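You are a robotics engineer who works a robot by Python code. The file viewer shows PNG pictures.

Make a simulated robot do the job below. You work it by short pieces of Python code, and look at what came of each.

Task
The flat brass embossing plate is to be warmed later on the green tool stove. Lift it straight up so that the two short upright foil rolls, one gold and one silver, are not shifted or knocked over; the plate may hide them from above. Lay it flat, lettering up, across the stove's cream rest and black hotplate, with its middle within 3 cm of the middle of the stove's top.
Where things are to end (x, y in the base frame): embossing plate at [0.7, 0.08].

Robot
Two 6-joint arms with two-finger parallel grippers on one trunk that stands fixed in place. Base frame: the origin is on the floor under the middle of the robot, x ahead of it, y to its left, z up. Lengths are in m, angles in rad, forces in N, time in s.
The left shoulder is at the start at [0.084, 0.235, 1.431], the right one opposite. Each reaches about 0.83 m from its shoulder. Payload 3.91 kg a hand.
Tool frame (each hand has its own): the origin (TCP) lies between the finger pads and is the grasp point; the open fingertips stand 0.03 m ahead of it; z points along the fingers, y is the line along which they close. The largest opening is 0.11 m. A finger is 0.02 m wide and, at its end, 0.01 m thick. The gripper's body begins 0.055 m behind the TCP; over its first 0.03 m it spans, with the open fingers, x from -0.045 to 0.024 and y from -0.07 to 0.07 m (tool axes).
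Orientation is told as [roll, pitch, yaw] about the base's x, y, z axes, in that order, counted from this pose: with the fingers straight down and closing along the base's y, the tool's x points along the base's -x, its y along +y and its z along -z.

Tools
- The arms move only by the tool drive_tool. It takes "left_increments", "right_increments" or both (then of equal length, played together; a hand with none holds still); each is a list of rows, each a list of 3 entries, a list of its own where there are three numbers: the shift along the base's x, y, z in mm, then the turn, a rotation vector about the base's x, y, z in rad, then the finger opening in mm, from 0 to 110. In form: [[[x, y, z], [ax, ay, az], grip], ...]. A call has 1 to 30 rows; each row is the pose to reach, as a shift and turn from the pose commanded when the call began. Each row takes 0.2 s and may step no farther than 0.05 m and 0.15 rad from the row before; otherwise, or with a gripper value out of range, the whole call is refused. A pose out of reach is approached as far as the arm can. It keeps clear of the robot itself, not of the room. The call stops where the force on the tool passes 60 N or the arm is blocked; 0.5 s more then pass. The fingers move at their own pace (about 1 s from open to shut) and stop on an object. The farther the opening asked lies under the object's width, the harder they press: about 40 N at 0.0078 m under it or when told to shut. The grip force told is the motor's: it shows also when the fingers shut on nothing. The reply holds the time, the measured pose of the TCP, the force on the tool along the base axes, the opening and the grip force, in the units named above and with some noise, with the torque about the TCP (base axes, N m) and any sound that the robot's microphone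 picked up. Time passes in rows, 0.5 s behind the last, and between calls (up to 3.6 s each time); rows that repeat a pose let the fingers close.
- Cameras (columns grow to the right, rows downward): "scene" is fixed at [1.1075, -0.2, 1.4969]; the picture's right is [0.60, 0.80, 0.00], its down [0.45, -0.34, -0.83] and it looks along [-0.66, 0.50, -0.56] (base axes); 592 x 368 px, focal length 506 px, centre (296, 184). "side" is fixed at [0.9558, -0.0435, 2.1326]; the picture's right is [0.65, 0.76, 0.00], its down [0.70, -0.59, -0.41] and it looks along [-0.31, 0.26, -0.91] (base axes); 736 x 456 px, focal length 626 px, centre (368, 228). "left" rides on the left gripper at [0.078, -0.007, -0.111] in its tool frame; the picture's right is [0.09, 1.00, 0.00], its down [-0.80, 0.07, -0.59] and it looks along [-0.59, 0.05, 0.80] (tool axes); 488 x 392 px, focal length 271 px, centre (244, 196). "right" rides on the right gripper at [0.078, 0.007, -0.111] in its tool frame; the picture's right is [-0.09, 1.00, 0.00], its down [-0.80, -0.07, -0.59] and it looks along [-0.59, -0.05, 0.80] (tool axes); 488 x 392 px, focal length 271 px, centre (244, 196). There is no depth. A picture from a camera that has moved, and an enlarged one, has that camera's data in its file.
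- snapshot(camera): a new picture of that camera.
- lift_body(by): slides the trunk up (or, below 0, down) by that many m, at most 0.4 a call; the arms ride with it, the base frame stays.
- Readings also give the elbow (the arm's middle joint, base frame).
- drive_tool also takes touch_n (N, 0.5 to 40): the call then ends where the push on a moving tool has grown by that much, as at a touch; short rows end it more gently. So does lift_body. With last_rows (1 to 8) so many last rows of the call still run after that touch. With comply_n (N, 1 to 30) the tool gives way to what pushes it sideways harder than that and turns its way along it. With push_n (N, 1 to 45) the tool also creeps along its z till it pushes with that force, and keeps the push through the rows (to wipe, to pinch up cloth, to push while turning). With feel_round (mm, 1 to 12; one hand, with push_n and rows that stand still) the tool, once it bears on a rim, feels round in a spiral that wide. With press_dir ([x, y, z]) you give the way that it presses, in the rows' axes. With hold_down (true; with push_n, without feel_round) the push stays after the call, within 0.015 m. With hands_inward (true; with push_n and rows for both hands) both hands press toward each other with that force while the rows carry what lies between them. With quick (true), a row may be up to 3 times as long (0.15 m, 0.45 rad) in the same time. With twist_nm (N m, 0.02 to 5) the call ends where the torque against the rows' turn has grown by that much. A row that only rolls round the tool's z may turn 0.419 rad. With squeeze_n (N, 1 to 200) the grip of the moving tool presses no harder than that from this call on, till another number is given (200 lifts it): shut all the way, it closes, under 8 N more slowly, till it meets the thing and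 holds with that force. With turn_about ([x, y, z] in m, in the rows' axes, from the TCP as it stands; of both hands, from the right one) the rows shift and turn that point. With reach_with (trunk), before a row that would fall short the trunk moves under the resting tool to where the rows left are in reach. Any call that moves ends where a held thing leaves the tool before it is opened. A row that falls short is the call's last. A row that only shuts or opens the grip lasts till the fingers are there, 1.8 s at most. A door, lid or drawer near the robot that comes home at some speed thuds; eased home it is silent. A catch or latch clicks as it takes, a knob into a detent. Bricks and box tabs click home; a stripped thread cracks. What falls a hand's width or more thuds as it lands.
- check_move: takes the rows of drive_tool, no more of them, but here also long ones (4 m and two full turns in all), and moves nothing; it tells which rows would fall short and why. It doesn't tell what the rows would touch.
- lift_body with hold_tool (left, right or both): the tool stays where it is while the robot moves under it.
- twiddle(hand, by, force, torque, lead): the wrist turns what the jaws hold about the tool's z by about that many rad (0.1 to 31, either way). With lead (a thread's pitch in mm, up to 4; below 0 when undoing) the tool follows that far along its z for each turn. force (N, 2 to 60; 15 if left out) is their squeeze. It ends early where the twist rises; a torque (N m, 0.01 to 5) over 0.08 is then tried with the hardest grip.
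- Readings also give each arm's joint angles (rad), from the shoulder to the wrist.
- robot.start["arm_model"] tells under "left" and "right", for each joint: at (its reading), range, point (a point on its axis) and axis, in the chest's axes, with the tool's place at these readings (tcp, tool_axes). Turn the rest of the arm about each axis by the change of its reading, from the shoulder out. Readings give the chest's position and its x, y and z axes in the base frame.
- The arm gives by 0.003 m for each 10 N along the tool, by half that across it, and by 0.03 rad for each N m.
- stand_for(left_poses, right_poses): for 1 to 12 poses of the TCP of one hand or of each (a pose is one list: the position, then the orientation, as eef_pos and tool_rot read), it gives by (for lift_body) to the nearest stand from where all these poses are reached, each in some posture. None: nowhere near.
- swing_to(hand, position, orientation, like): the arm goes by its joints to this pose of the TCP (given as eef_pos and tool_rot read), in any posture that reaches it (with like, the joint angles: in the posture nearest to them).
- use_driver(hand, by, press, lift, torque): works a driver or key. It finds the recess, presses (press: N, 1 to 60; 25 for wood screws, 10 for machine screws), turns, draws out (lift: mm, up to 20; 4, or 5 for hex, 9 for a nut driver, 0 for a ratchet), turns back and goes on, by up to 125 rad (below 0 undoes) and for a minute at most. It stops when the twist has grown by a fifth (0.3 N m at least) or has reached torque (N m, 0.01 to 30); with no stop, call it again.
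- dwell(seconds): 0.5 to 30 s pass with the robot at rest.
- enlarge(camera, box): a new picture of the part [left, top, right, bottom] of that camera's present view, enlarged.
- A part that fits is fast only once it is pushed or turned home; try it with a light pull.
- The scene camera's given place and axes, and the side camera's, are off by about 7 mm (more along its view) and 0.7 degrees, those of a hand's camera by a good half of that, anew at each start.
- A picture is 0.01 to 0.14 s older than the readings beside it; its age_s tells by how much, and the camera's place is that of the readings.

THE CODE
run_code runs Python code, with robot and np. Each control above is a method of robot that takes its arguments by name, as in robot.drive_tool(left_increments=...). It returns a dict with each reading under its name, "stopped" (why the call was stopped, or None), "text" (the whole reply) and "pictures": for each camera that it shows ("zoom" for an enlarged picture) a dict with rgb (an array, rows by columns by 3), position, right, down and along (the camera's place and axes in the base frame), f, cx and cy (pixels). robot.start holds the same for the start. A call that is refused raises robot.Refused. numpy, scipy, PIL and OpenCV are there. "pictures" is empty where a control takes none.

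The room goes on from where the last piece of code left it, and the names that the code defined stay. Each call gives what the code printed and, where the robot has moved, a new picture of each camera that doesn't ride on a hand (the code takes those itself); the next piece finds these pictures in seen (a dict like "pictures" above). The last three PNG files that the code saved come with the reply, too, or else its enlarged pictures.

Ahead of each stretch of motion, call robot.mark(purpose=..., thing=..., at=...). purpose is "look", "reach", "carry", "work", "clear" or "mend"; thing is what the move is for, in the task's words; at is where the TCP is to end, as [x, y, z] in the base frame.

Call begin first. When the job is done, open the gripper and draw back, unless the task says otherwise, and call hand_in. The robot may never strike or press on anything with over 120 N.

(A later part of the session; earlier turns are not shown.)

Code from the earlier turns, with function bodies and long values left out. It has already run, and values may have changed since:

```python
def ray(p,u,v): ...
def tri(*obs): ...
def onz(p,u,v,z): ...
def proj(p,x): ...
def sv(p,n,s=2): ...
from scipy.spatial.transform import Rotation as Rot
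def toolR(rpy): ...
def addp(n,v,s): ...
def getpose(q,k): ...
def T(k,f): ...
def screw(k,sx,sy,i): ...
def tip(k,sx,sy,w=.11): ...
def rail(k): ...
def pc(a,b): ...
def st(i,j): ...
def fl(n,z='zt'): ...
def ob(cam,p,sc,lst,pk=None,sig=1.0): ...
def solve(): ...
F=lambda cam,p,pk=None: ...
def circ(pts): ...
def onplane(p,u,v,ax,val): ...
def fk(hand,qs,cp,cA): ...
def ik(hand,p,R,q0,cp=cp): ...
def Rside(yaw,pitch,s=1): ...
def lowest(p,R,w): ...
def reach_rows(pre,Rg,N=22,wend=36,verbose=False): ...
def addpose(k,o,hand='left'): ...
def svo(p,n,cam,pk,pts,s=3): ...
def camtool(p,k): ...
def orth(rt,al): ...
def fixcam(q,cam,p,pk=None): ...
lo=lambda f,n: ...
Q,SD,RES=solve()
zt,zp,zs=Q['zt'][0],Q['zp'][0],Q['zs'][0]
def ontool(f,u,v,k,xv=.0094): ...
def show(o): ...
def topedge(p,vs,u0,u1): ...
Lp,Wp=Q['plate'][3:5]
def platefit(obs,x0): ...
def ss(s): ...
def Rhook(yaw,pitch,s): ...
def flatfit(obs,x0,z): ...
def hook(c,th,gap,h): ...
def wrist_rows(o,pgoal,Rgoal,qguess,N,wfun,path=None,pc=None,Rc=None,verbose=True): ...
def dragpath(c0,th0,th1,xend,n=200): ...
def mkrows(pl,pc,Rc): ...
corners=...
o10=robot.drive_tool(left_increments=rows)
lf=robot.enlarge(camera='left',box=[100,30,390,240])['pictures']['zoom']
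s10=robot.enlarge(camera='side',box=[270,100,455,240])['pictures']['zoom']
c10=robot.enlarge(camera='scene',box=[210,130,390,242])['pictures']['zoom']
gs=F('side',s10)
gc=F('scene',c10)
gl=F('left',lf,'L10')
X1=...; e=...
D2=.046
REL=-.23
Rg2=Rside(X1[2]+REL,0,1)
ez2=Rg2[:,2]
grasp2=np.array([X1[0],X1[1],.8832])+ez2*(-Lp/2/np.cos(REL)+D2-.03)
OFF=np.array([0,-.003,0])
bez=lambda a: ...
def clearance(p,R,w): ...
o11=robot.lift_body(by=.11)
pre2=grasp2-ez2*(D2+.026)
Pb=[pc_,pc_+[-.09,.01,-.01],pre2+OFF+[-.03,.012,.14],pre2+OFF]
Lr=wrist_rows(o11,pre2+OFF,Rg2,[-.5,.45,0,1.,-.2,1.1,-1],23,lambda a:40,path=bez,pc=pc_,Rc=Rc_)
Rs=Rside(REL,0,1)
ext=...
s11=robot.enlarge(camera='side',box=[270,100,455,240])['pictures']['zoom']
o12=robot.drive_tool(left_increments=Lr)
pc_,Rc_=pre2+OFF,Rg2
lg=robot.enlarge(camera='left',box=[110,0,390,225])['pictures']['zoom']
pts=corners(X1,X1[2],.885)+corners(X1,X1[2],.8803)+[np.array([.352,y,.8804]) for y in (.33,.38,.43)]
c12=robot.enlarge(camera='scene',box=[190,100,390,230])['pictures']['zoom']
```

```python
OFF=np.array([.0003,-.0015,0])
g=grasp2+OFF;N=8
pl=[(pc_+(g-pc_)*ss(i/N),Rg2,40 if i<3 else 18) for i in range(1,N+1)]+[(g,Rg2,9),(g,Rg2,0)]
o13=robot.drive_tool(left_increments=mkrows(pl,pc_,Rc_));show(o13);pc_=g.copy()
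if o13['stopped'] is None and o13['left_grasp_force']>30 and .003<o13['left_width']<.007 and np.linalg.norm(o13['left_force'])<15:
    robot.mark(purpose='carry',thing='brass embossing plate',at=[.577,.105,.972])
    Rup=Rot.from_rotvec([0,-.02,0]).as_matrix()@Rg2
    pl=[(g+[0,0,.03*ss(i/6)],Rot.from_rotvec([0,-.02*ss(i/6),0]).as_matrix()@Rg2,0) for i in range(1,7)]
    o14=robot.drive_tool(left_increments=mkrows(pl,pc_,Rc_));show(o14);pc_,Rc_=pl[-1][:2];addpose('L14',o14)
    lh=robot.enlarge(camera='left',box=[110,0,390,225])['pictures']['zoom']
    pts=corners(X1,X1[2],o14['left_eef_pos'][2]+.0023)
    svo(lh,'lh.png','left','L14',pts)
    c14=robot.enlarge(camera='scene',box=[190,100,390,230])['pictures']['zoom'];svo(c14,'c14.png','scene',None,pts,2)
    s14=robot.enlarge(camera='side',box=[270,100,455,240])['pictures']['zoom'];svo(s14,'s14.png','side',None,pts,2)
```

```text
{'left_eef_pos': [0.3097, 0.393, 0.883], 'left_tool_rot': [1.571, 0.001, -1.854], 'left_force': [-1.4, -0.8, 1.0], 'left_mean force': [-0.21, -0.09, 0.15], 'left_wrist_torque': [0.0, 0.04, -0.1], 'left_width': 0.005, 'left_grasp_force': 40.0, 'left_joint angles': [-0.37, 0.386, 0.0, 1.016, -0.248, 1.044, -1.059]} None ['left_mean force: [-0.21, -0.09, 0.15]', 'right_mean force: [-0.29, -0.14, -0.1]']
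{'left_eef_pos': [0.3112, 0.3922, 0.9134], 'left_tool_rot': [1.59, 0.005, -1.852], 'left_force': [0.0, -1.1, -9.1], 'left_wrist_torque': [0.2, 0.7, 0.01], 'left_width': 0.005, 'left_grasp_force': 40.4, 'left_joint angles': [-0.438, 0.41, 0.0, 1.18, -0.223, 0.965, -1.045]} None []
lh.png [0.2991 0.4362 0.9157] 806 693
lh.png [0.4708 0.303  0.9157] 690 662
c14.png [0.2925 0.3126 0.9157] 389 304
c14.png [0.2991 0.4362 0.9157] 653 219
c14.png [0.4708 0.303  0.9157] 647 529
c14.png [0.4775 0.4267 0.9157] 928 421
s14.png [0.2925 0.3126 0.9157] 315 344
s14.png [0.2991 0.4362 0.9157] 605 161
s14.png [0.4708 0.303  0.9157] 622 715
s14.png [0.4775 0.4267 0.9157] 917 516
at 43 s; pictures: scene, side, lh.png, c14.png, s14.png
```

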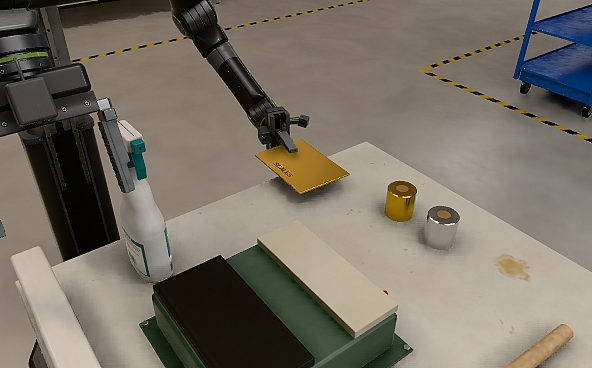

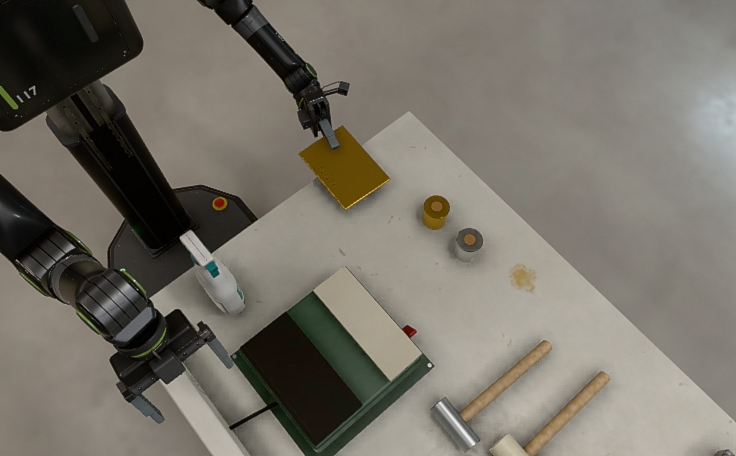

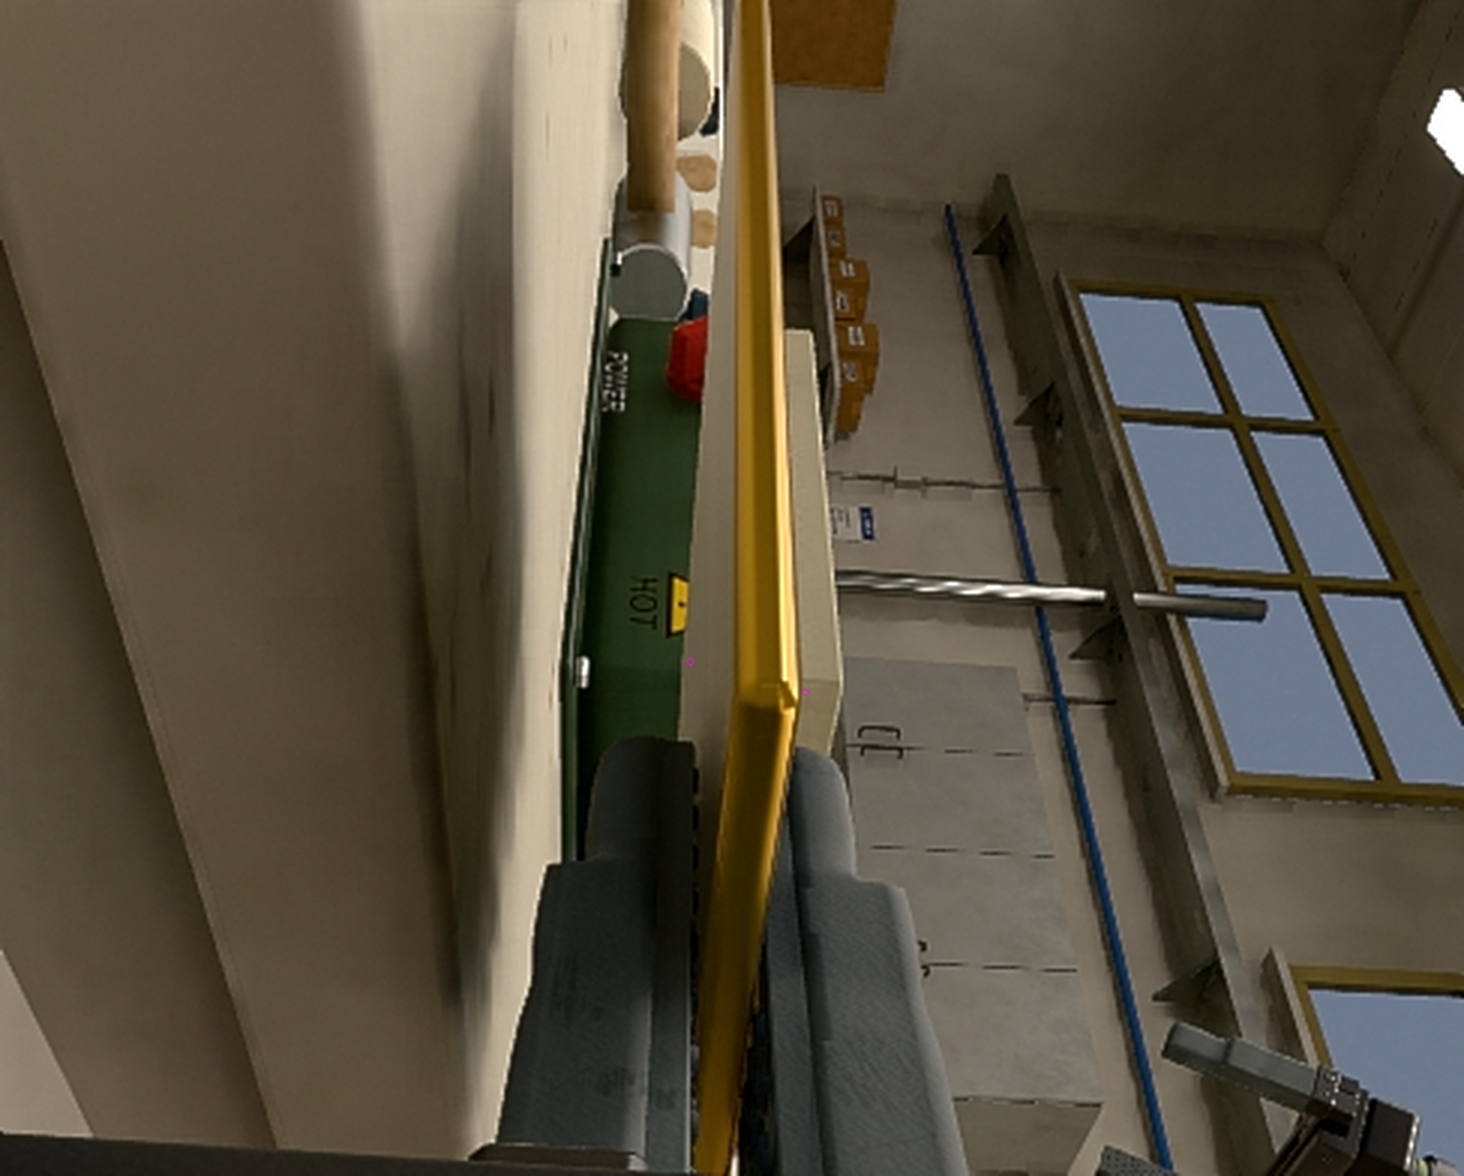

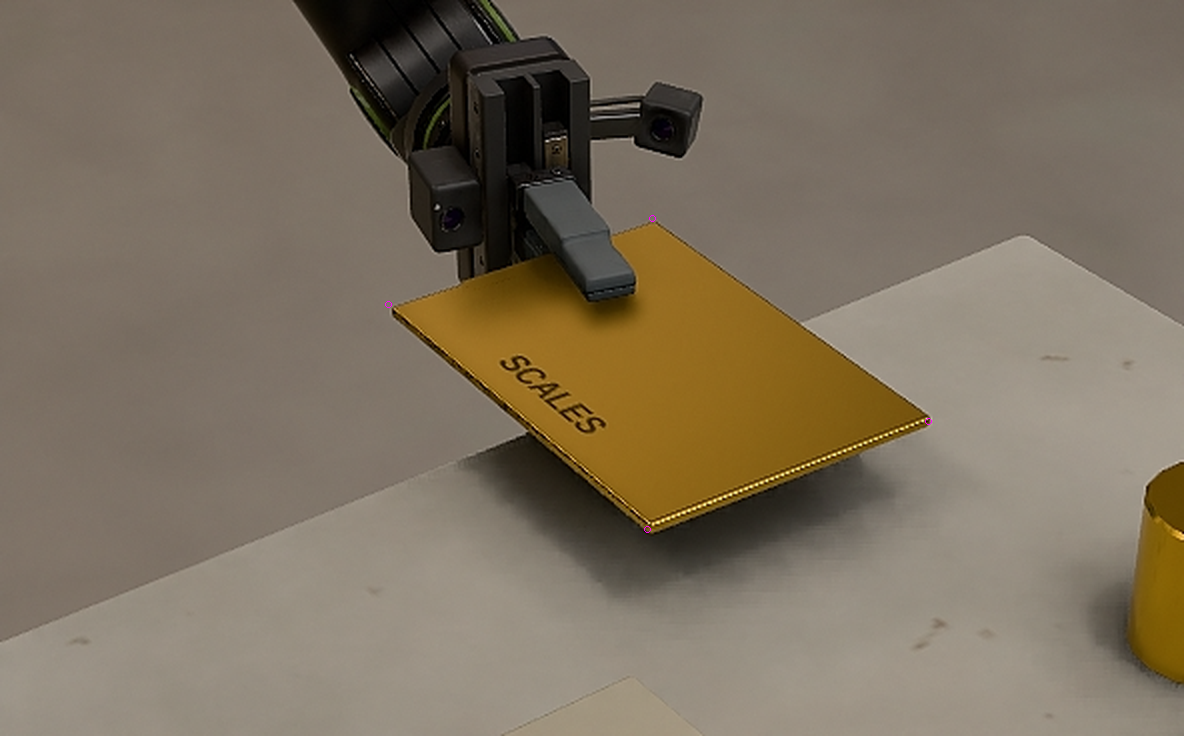

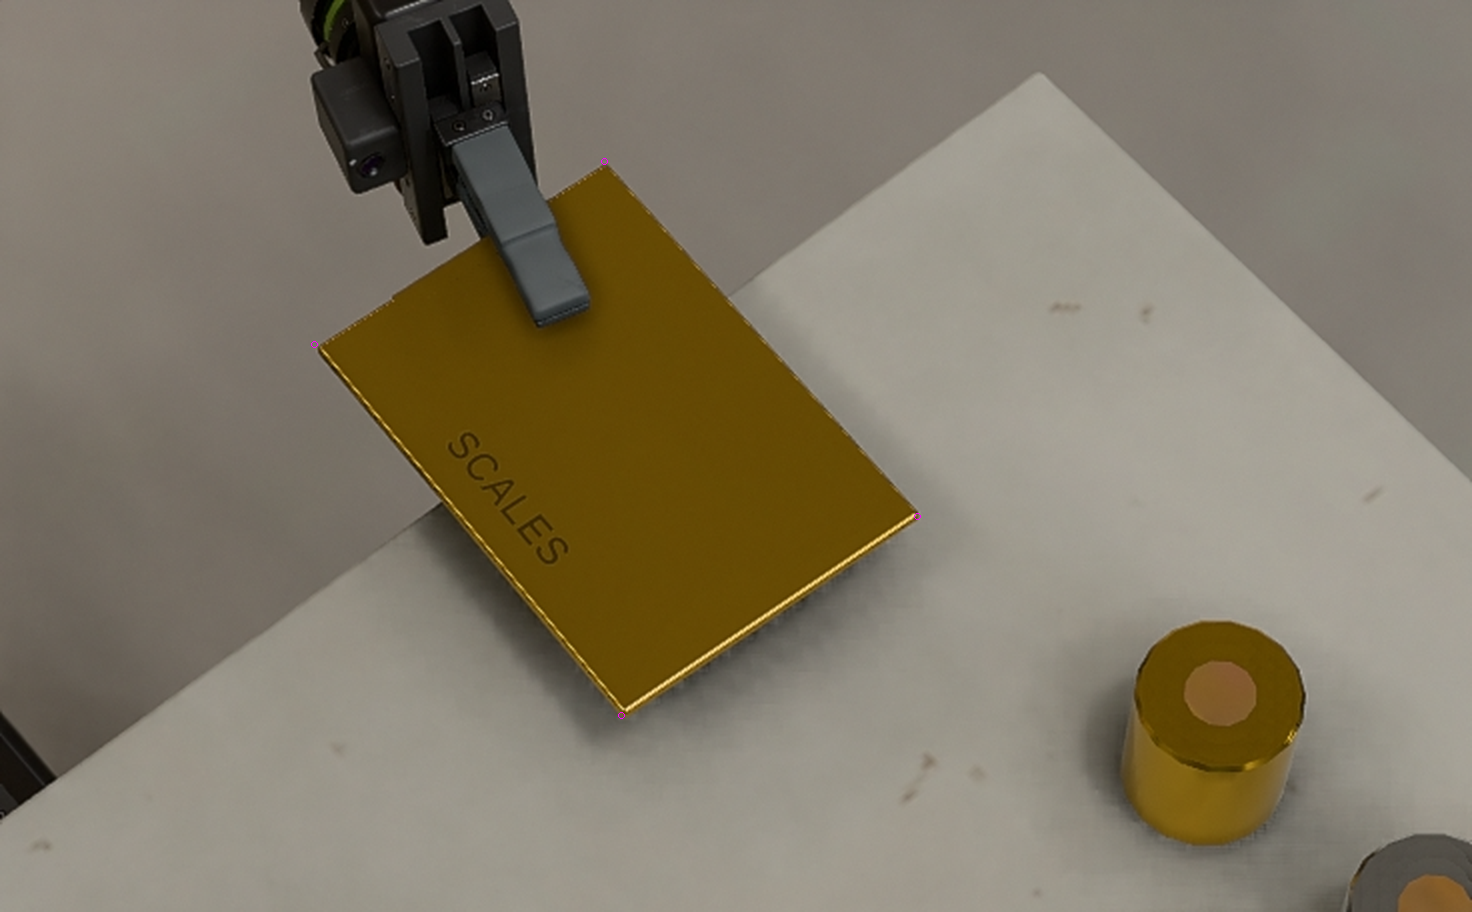

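```python
above=np.array([.576,.108,.992])+OFF
Pb=[pc_,pc_+[.0,-.02,.135],np.array([.535,.21,1.02]),above]
N=30;pl=[];q=o14['left_joint angles'];cp=np.array(o14['chest position'])
for i in range(1,N+1):
    s=i/N;a=.8*ss(s)+.2*s;p=bez(a)
    R=Rot.from_rotvec([0,-.02*(1-a)-.002*a,0]).as_matrix()@Rside(REL+X1[2]*(1-a),0,1);pl.append((p,R,0))
    q,e=ik('left',p,R,q,cp)
    if i%3==0: print(p.round(3),q.round(2))
rows=mkrows(pl,pc_,Rc_);ck=robot.check_move(left_increments=rows)['text'];print(ck)
if 'every row' in ck and all(p[2]>.99 for p,_,_ in pl if p[0]>.385):
    o15=robot.drive_tool(left_increments=rows);show(o15);pc_,Rc_=pl[-1][:2];addpose('L15',o15)
    li=robot.enlarge(camera='left',box=[110,0,390,225])['pictures']['zoom']
    pts=[st(i,j)(Q)-[0,0,dz] for i in(0,1) for j in (1,2,3) for dz in (0,.014)]
    svo(li,'li.png','left','L15',pts)
    t=np.array(o15['left_eef_pos']);pts=corners(t[:2]+[.0754,-.0186],0,t[2]+.0025)
    c15=robot.enlarge(camera='scene',box=[150,170,400,340])['pictures']['zoom'];svo(c15,'c15.png','scene',None,pts,2)
    s15=robot.enlarge(camera='side',box=[230,240,440,400])['pictures']['zoom'];svo(s15,'s15.png','side',None,pts,2)
```

```text
[0.314 0.386 0.93 ] [-0.46  0.41  0.    1.27 -0.23  0.9  -1.02]
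[0.322 0.376 0.956] [-0.5   0.42  0.    1.42 -0.23  0.79 -1.  ]
[0.344 0.355 0.983] [-0.51  0.4   0.    1.57 -0.29  0.65 -0.95]
[0.381 0.322 1.003] [-0.46  0.33  0.    1.67 -0.45  0.5  -0.84]
[0.429 0.279 1.014] [-0.36  0.21  0.    1.7  -0.73  0.39 -0.65]
[0.48  0.231 1.015] [-0.24  0.08  0.    1.65 -1.01  0.34 -0.5 ]
[0.523 0.185 1.01 ] [-0.12 -0.03  0.    1.54 -1.1   0.31 -0.53]
[0.554 0.147 1.002] [-0.03 -0.11  0.    1.42 -1.02  0.29 -0.69]
[0.57  0.12  0.996] [ 0.02 -0.16  0.    1.33 -0.89  0.29 -0.86]
[0.576 0.106 0.992] [ 0.05 -0.18  0.    1.29 -0.81  0.29 -0.97]
every row is in reach
{'left_eef_pos': [0.5743, 0.1101, 0.991], 'left_tool_rot': [1.575, 0.004, -1.798], 'left_force': [0.4, 0.4, -9.4], 'left_wrist_torque': [0.16, 0.69, -0.02], 'left_width': 0.005, 'left_grasp_force': 40.0, 'left_joint angles': [0.023, -0.183, 0.0, 1.314, -0.826, 0.295, -0.955]} None []
li.png [0.5857 0.0645 0.9695] 521 1129
li.png [0.5857 0.0645 0.9555] 411 1123
li.png [0.5859 0.13   0.9695] 506 712
li.png [0.5859 0.13   0.9555] 354 701
li.png [0.8146 0.064  0.9695] 616 338
li.png [0.8146 0.064  0.9555] 556 333
li.png [0.8148 0.1295 0.9695] 626 2
c15.png [0.5604 0.0296 0.9935] 224 314
c15.png [0.5604 0.1534 0.9935] 527 183
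c15.png [0.739  0.0296 0.9935] 511 645
c15.png [0.739  0.1534 0.9935] 839 462
s15.png [0.5604 0.0296 0.9935] 316 393
s15.png [0.5604 0.1534 0.9935] 612 165
s15.png [0.739  0.0296 0.9935] 654 812
s15.png [0.739  0.1534 0.9935] 954 561
at 50 s; pictures: scene, side, li.png, c15.png, s15.png
```

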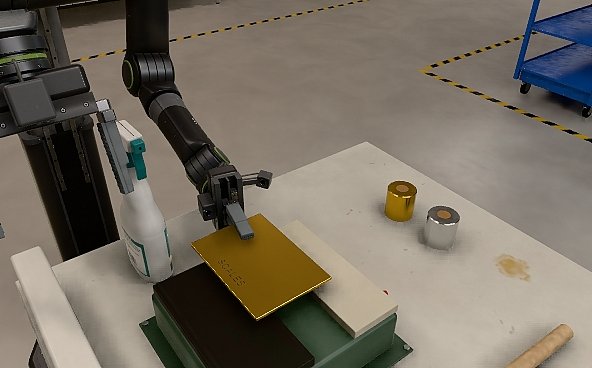

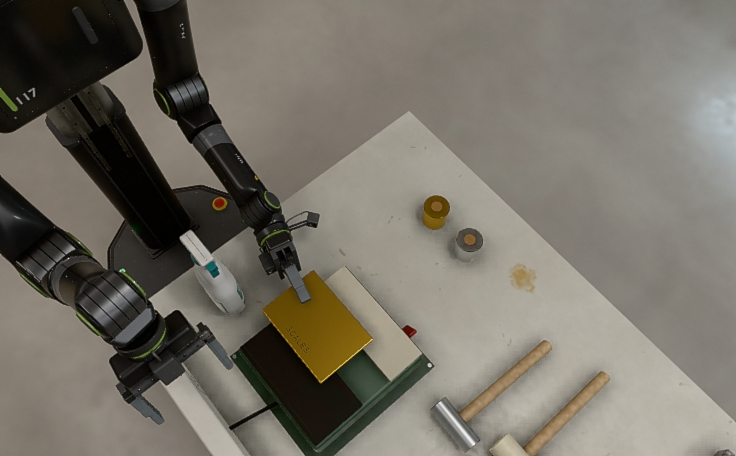

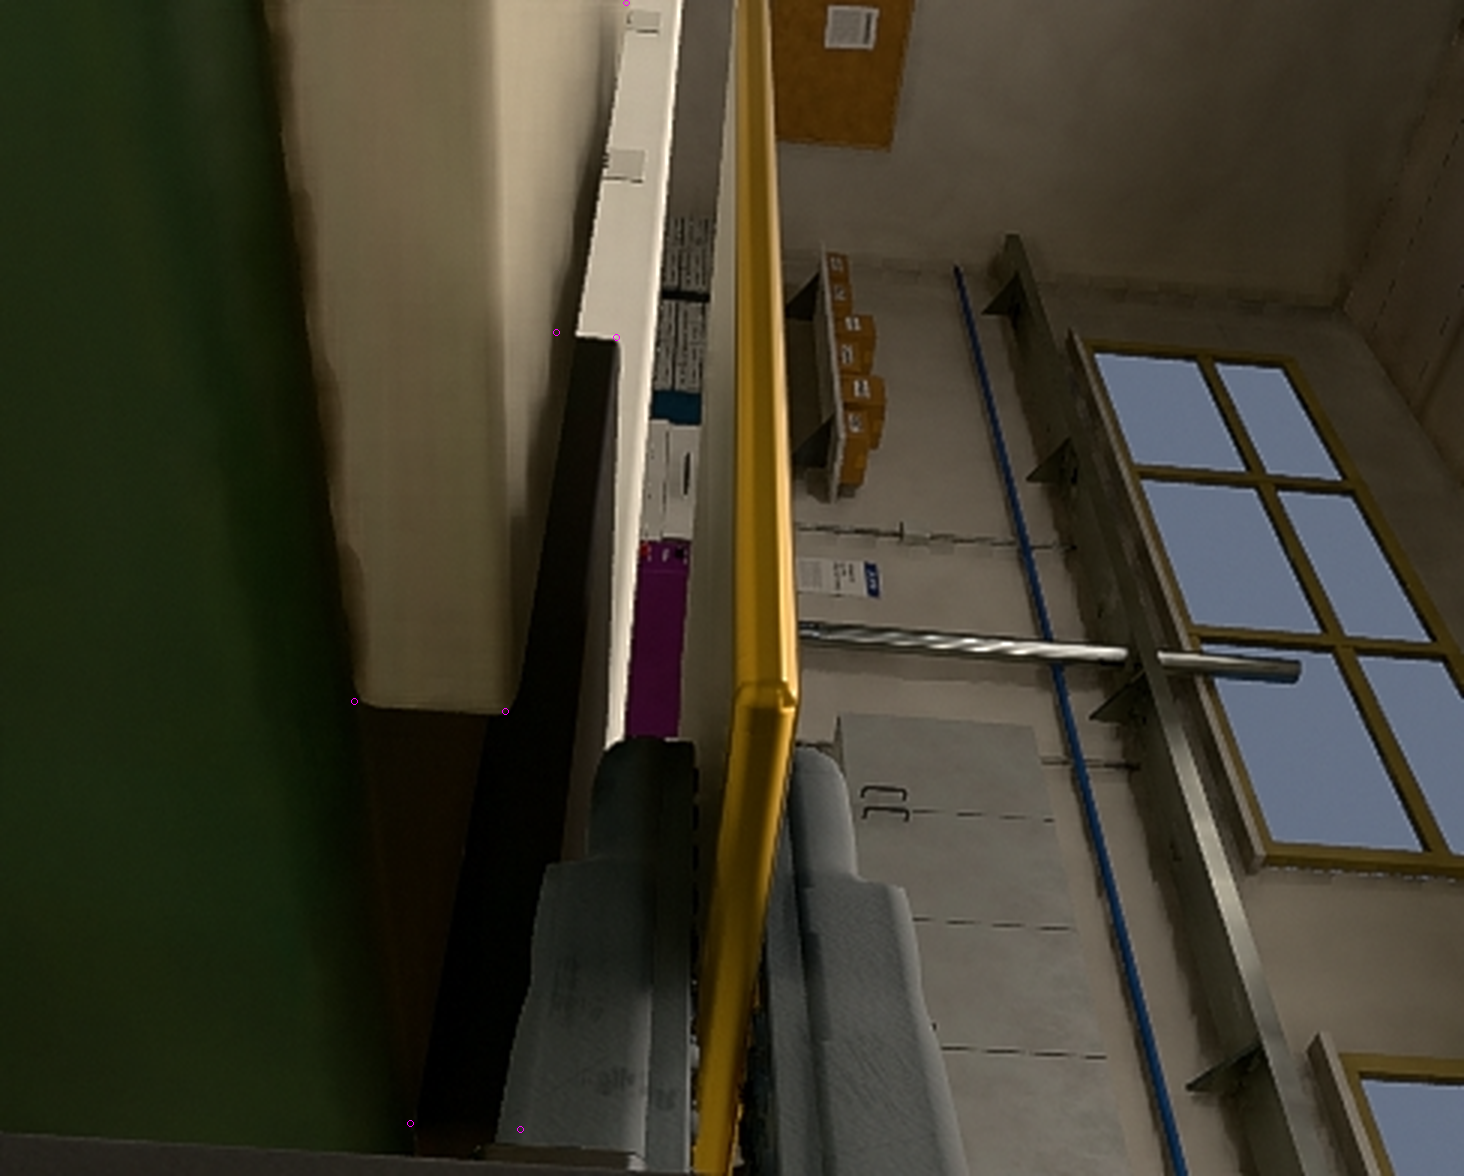

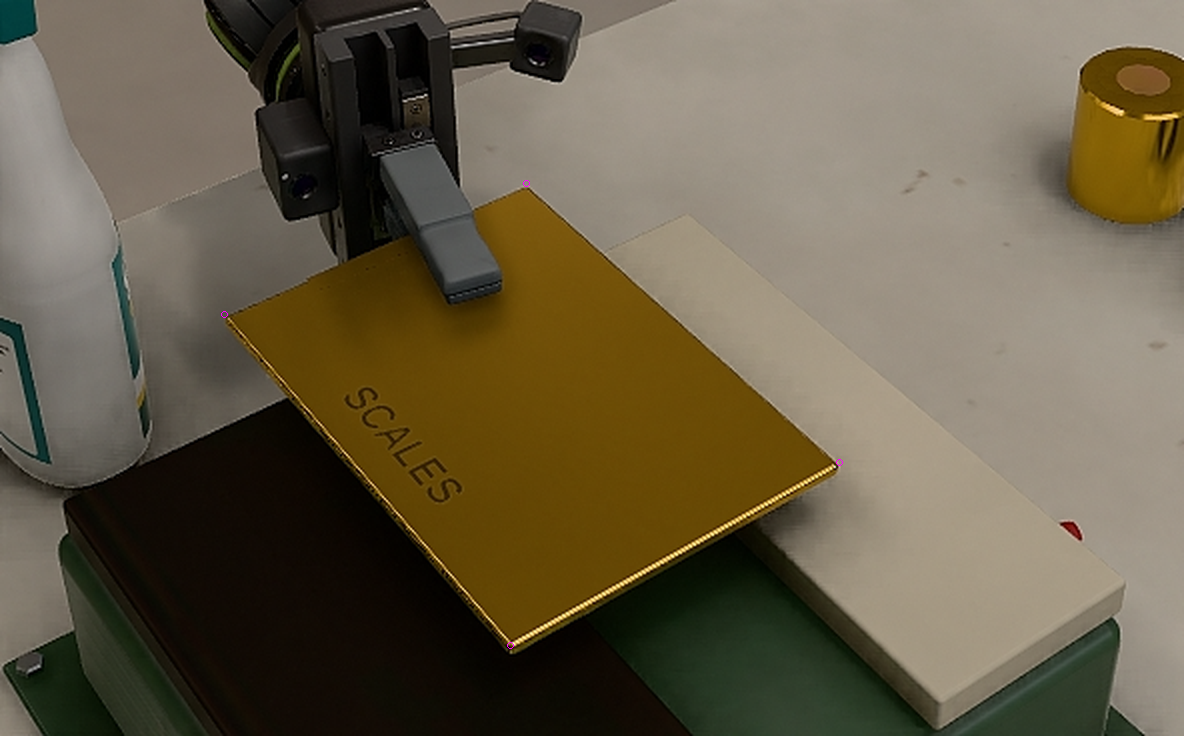

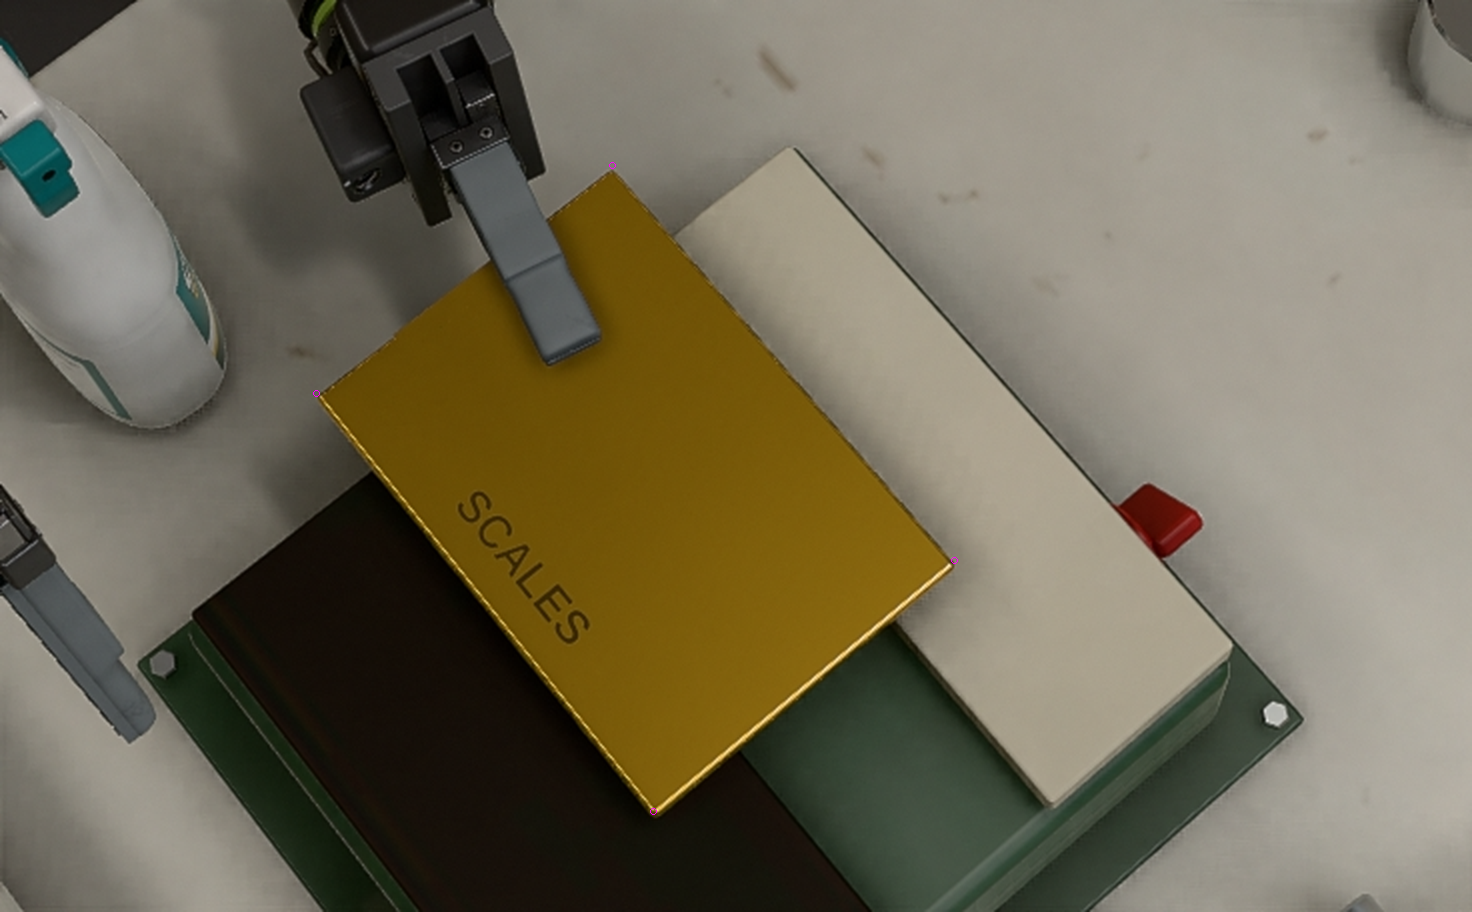

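```python
rows=[[[0,-1.5*min(1,z/10),-z],[0,0,0],0] for z in (4,9,13,15.5,17.3,18.5,19.3)]
o16=robot.drive_tool(left_increments=rows,touch_n=12);show(o16);addpose('L16',o16)
lj=robot.enlarge(camera='left',box=[150,60,350,225])['pictures']['zoom']
pts=[st(i,j)(Q)-[0,0,dz] for i in(0,1) for j in (1,2,3) for dz in (0,.014)]+[np.array([.5857,.117,.9555])]
svo(lj,'lj.png','left','L16',pts)
```

```text
{'left_eef_pos': [0.5752, 0.1093, 0.9726], 'left_tool_rot': [1.574, 0.004, -1.798], 'left_force': [-0.3, -0.2, -8.8], 'left_wrist_torque': [0.16, 0.67, -0.03], 'left_width': 0.005, 'left_grasp_force': 40.1, 'left_joint angles': [0.042, -0.173, 0.0, 1.232, -0.668, 0.34, -1.108]} None []
lj.png [0.5857 0.0645 0.9695] 640 1126
lj.png [0.5857 0.0645 0.9555] 491 1117
lj.png [0.5859 0.13   0.9695] 694 561
lj.png [0.5859 0.13   0.9555] 487 546
lj.png [0.8146 0.064  0.9695] 683 39
lj.png [0.8146 0.064  0.9555] 602 33
lj.png [0.5857 0.117  0.9555] 488 693
at 52 s; pictures: scene, side, lj.png
```

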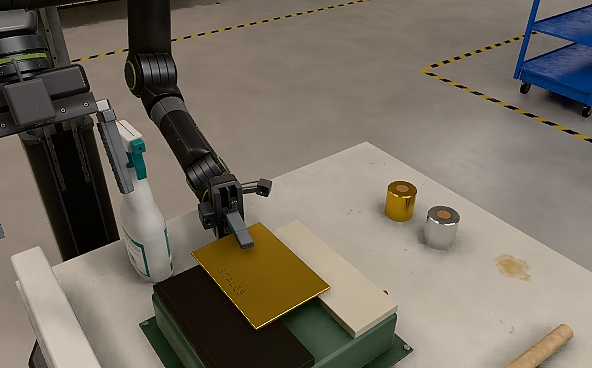

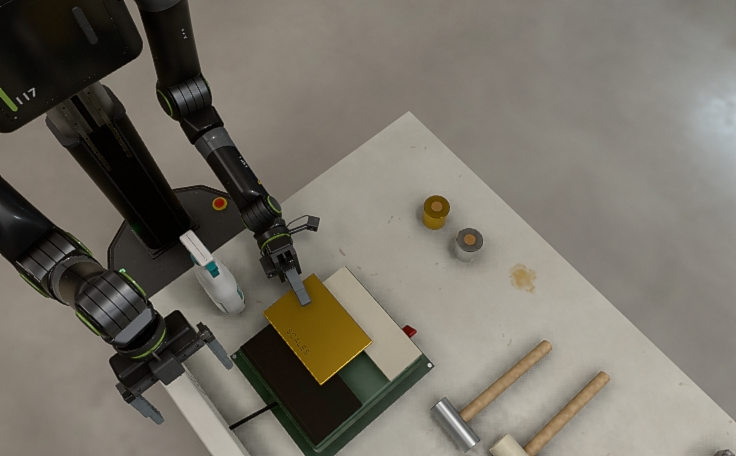

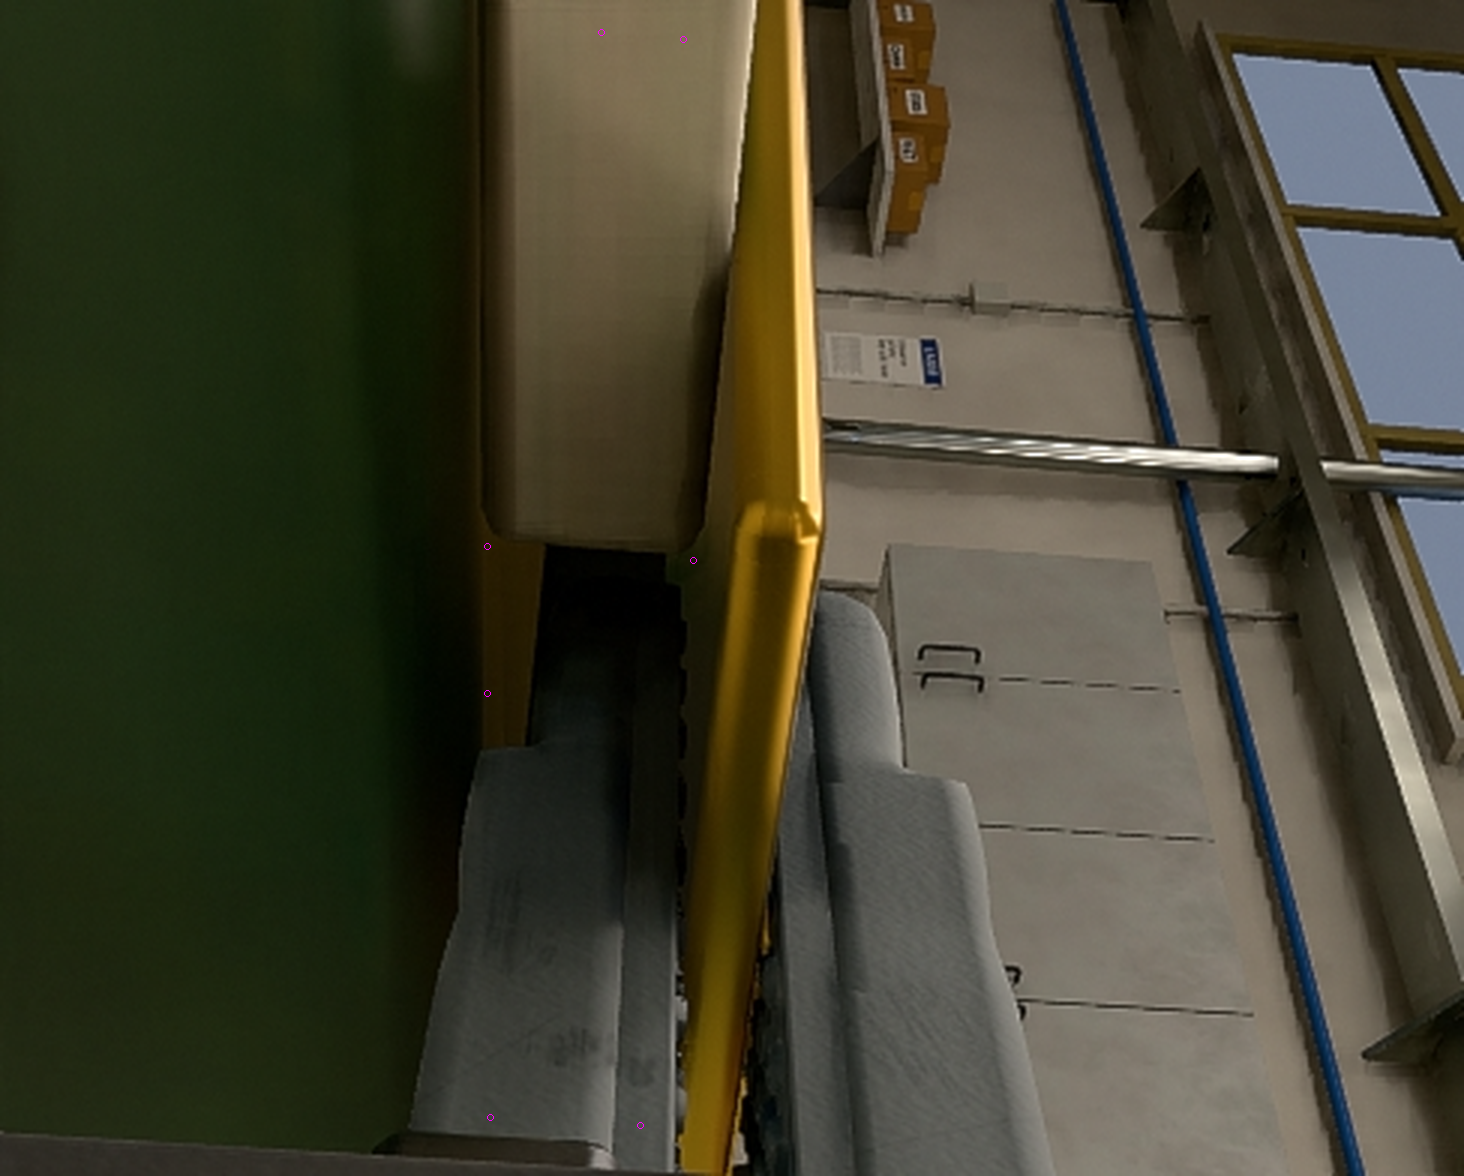

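```python
pc_=pc_+[0,-.0015,-.0193]
robot.mark(purpose='clear',thing='brass embossing plate',at=[.522,.12,.973])
o17=robot.drive_tool(left_increments=[[[0,0,-.5],[0,0,0],0],[[0,0,-.5],[0,0,0],10.5]]);show(o17);addpose('L17',o17);pc_=pc_+[0,0,-.0005]
lk=robot.enlarge(camera='left',box=[150,60,350,225])['pictures']['zoom'];svo(lk,'lk.png','left','L17',pts)
s17=robot.enlarge(camera='side',box=[230,240,440,400])['pictures']['zoom'];svo(s17,'s17.png','side',None,corners([.6506,.0905],0,.9745),2)
```

```text
{'left_eef_pos': [0.5756, 0.1083, 0.971], 'left_tool_rot': [1.574, 0.004, -1.798], 'left_force': [0.2, 0.4, 0.5], 'left_wrist_torque': [0.03, 0.0, 0.04], 'left_width': 0.011, 'left_grasp_force': 0.0, 'left_joint angles': [0.047, -0.171, 0.0, 1.22, -0.651, 0.344, -1.122]} None []
lk.png [0.5857 0.0645 0.9695] 658 1124
lk.png [0.5857 0.0645 0.9555] 508 1116
lk.png [0.5859 0.13   0.9695] 718 554
lk.png [0.5859 0.13   0.9555] 511 539
lk.png [0.8146 0.064  0.9695] 693 35
lk.png [0.8146 0.064  0.9555] 611 29
lk.png [0.5857 0.117  0.9555] 510 688
s17.png [0.5613 0.0286 0.9745] 324 414
s17.png [0.5613 0.1524 0.9745] 616 188
s17.png [0.7399 0.0286 0.9745] 657 827
s17.png [0.7399 0.1524 0.9745] 953 579
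at 54 s; pictures: scene, side, lk.png, s17.png
```

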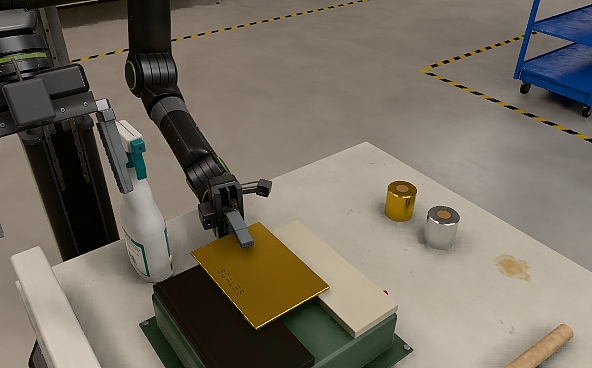

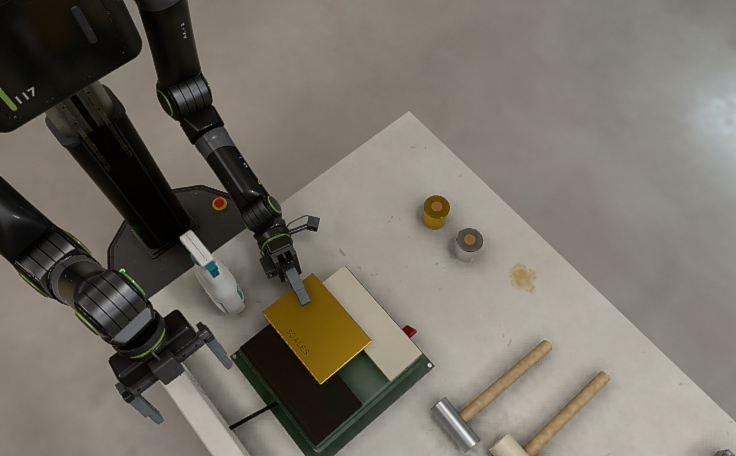

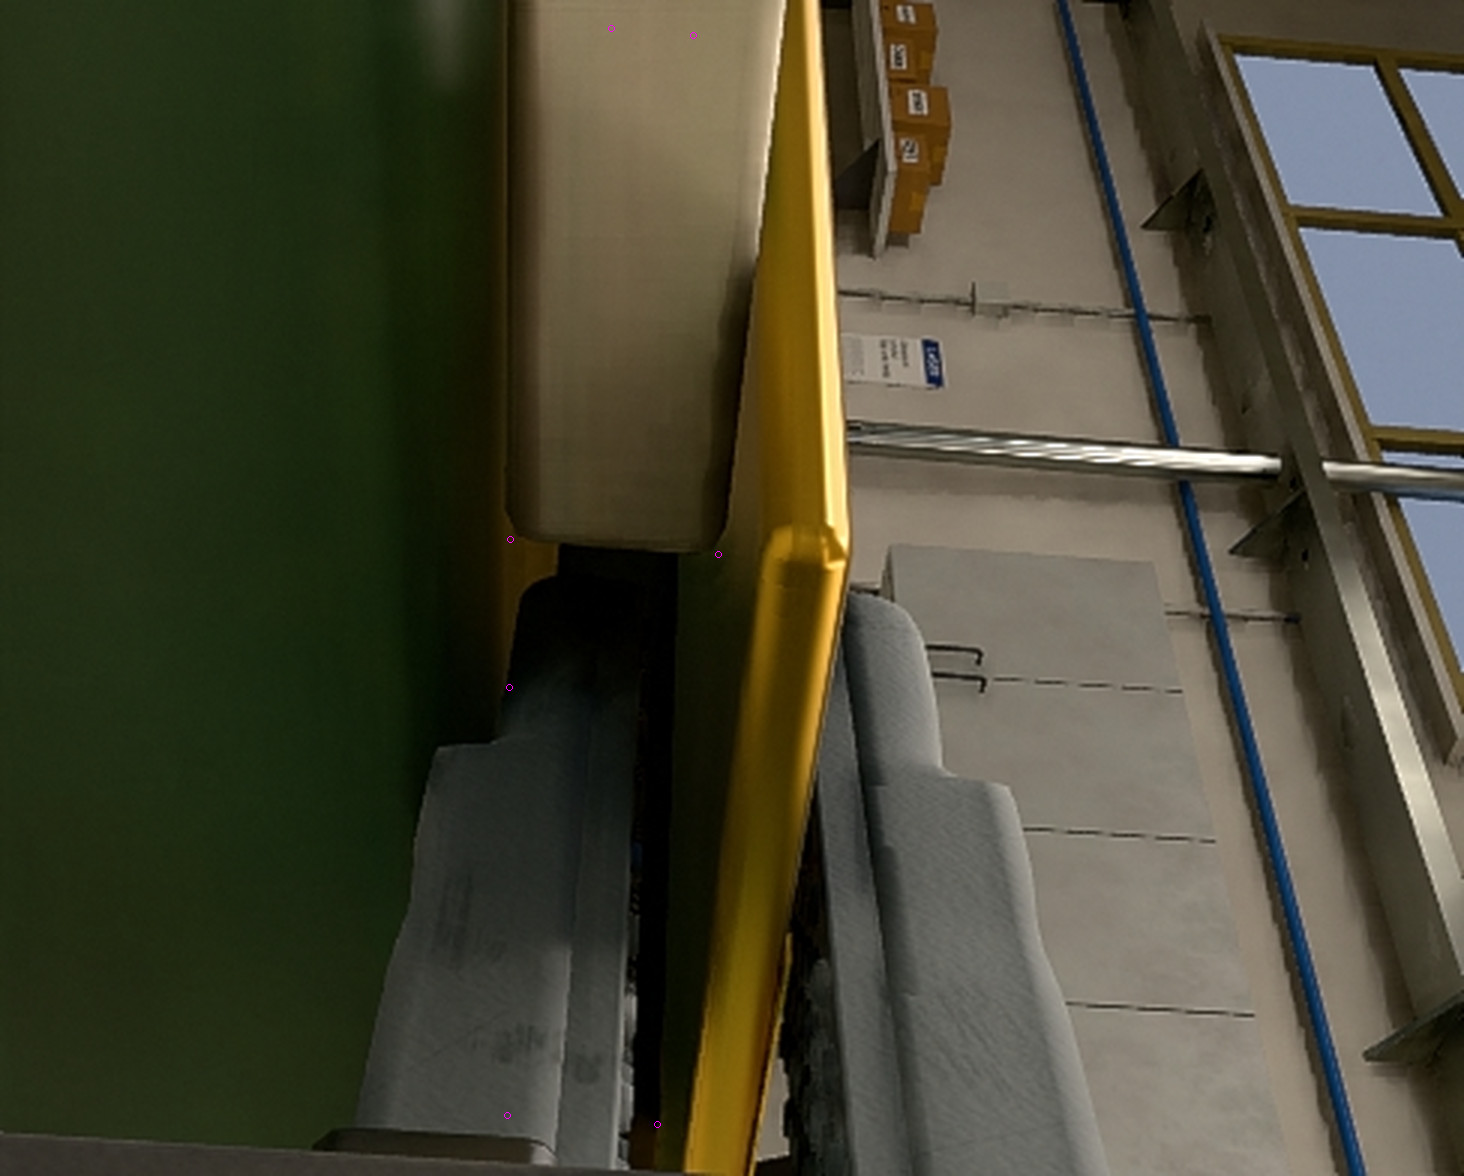

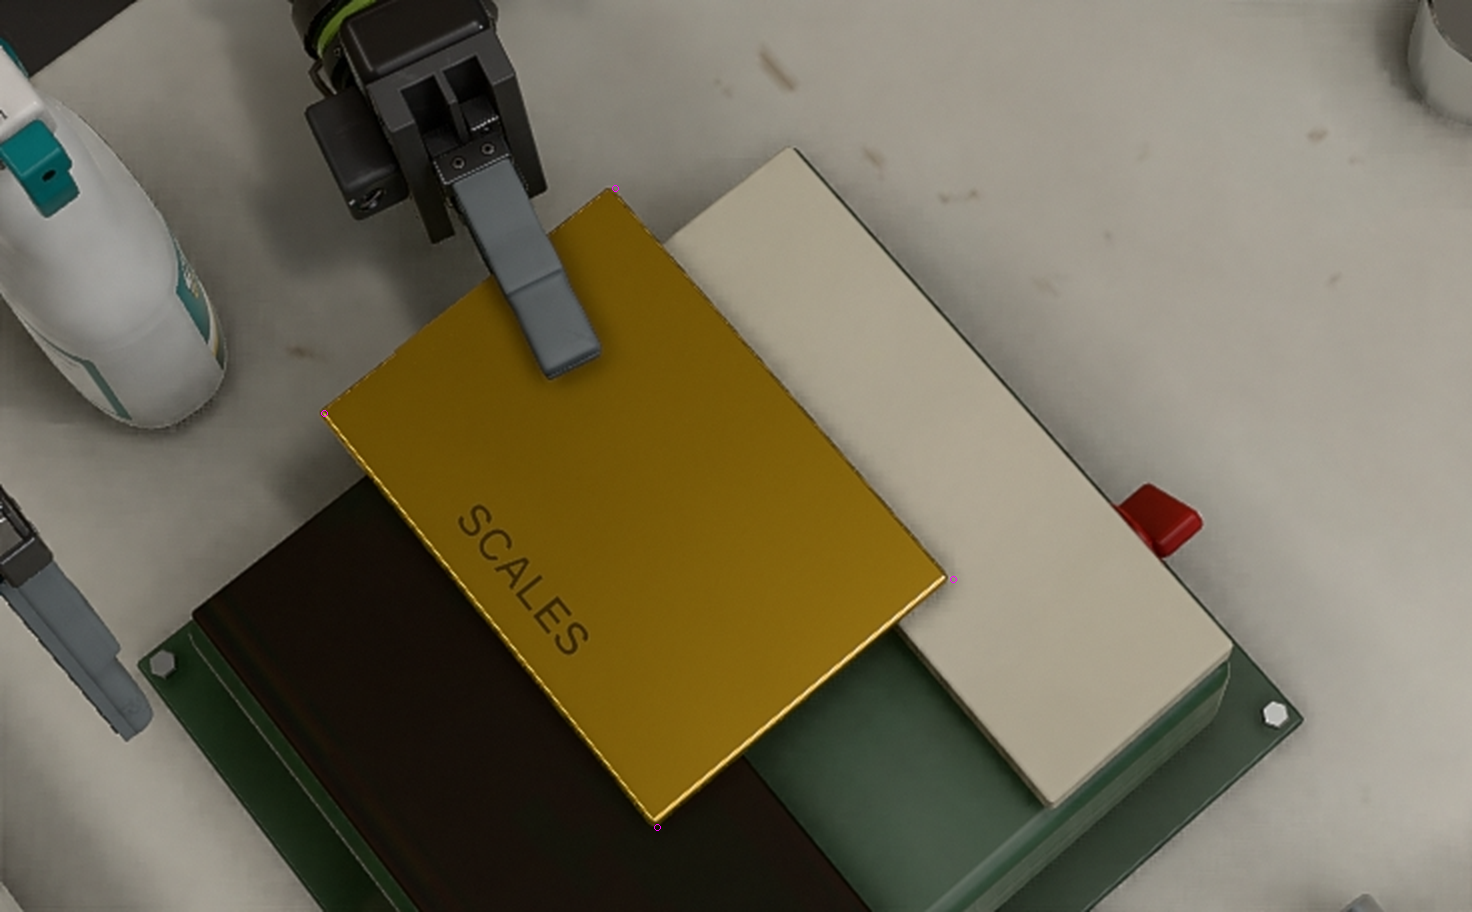

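```python
OFF=np.array([.0007,-.003,.0005])
Rpush=Rside(-.33,0,1)
p1=np.array([.521,.0915,.9725])+OFF
pl=[];N=8
for i in range(1,N+1):
    a=ss(i/N);b=ss((i-2)/(N-2))
    p=pc_+(p1-pc_)*[a,b,min(1,i/2)]
    pl.append((p,Rot.from_rotvec(Rot.from_matrix(Rpush@Rc_.T).as_rotvec()*b).as_matrix()@Rc_,10.5))
p2=p1+[0,0,.0025];pl.append((p2,Rpush,1))
p3=np.array([.579,.0915,.975])+OFF
ck=robot.check_move(left_increments=mkrows(pl+[(p3,Rpush,1),(np.array([.46,.22,1.03]),Rpush,60)],pc_,Rc_))['text'];print(ck,pc_,p1)
if 'every row' in ck:
    robot.mark(purpose='reach',thing='brass embossing plate',at=(p2-OFF).tolist())
    o18=robot.drive_tool(left_increments=mkrows(pl,pc_,Rc_));show(o18);pc_,Rc_=p2,Rpush;addpose('L18',o18)
    lk=robot.enlarge(camera='left',box=[150,60,350,225])['pictures']['zoom'];svo(lk,'lk.png','left','L18',[np.array([.56,.091,z]) for z in(.9695,.9745)])
    s18=robot.enlarge(camera='side',box=[230,240,440,400])['pictures']['zoom'];svo(s18,'s18.png','side',None,corners([.649,.090],0,.9745)+[np.array([.56,.090,.985])],2)
```

```text
every row is in reach [0.5763 0.105  0.9722] [0.5217 0.0885 0.973 ]
{'left_eef_pos': [0.5205, 0.0908, 0.9741], 'left_tool_rot': [1.572, 0.0, -1.902], 'left_force': [0.9, -0.9, 0.2], 'left_wrist_torque': [-0.01, 0.0, -0.05], 'left_width': 0.0, 'left_grasp_force': 31.5, 'left_joint angles': [-0.103, -0.211, 0.0, 1.374, -1.056, 0.429, -0.778]} None []
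lk.png [0.56   0.091  0.9695] 667 505
lk.png [0.56   0.091  0.9745] 726 510
s18.png [0.5597 0.0281 0.9745] 320 411
s18.png [0.5597 0.1519 0.9745] 612 186
s18.png [0.7383 0.0281 0.9745] 653 825
s18.png [0.7383 0.1519 0.9745] 949 577
s18.png [0.56  0.09  0.985] 465 288
at 56 s; pictures: scene, side, lk.png, s18.png
```

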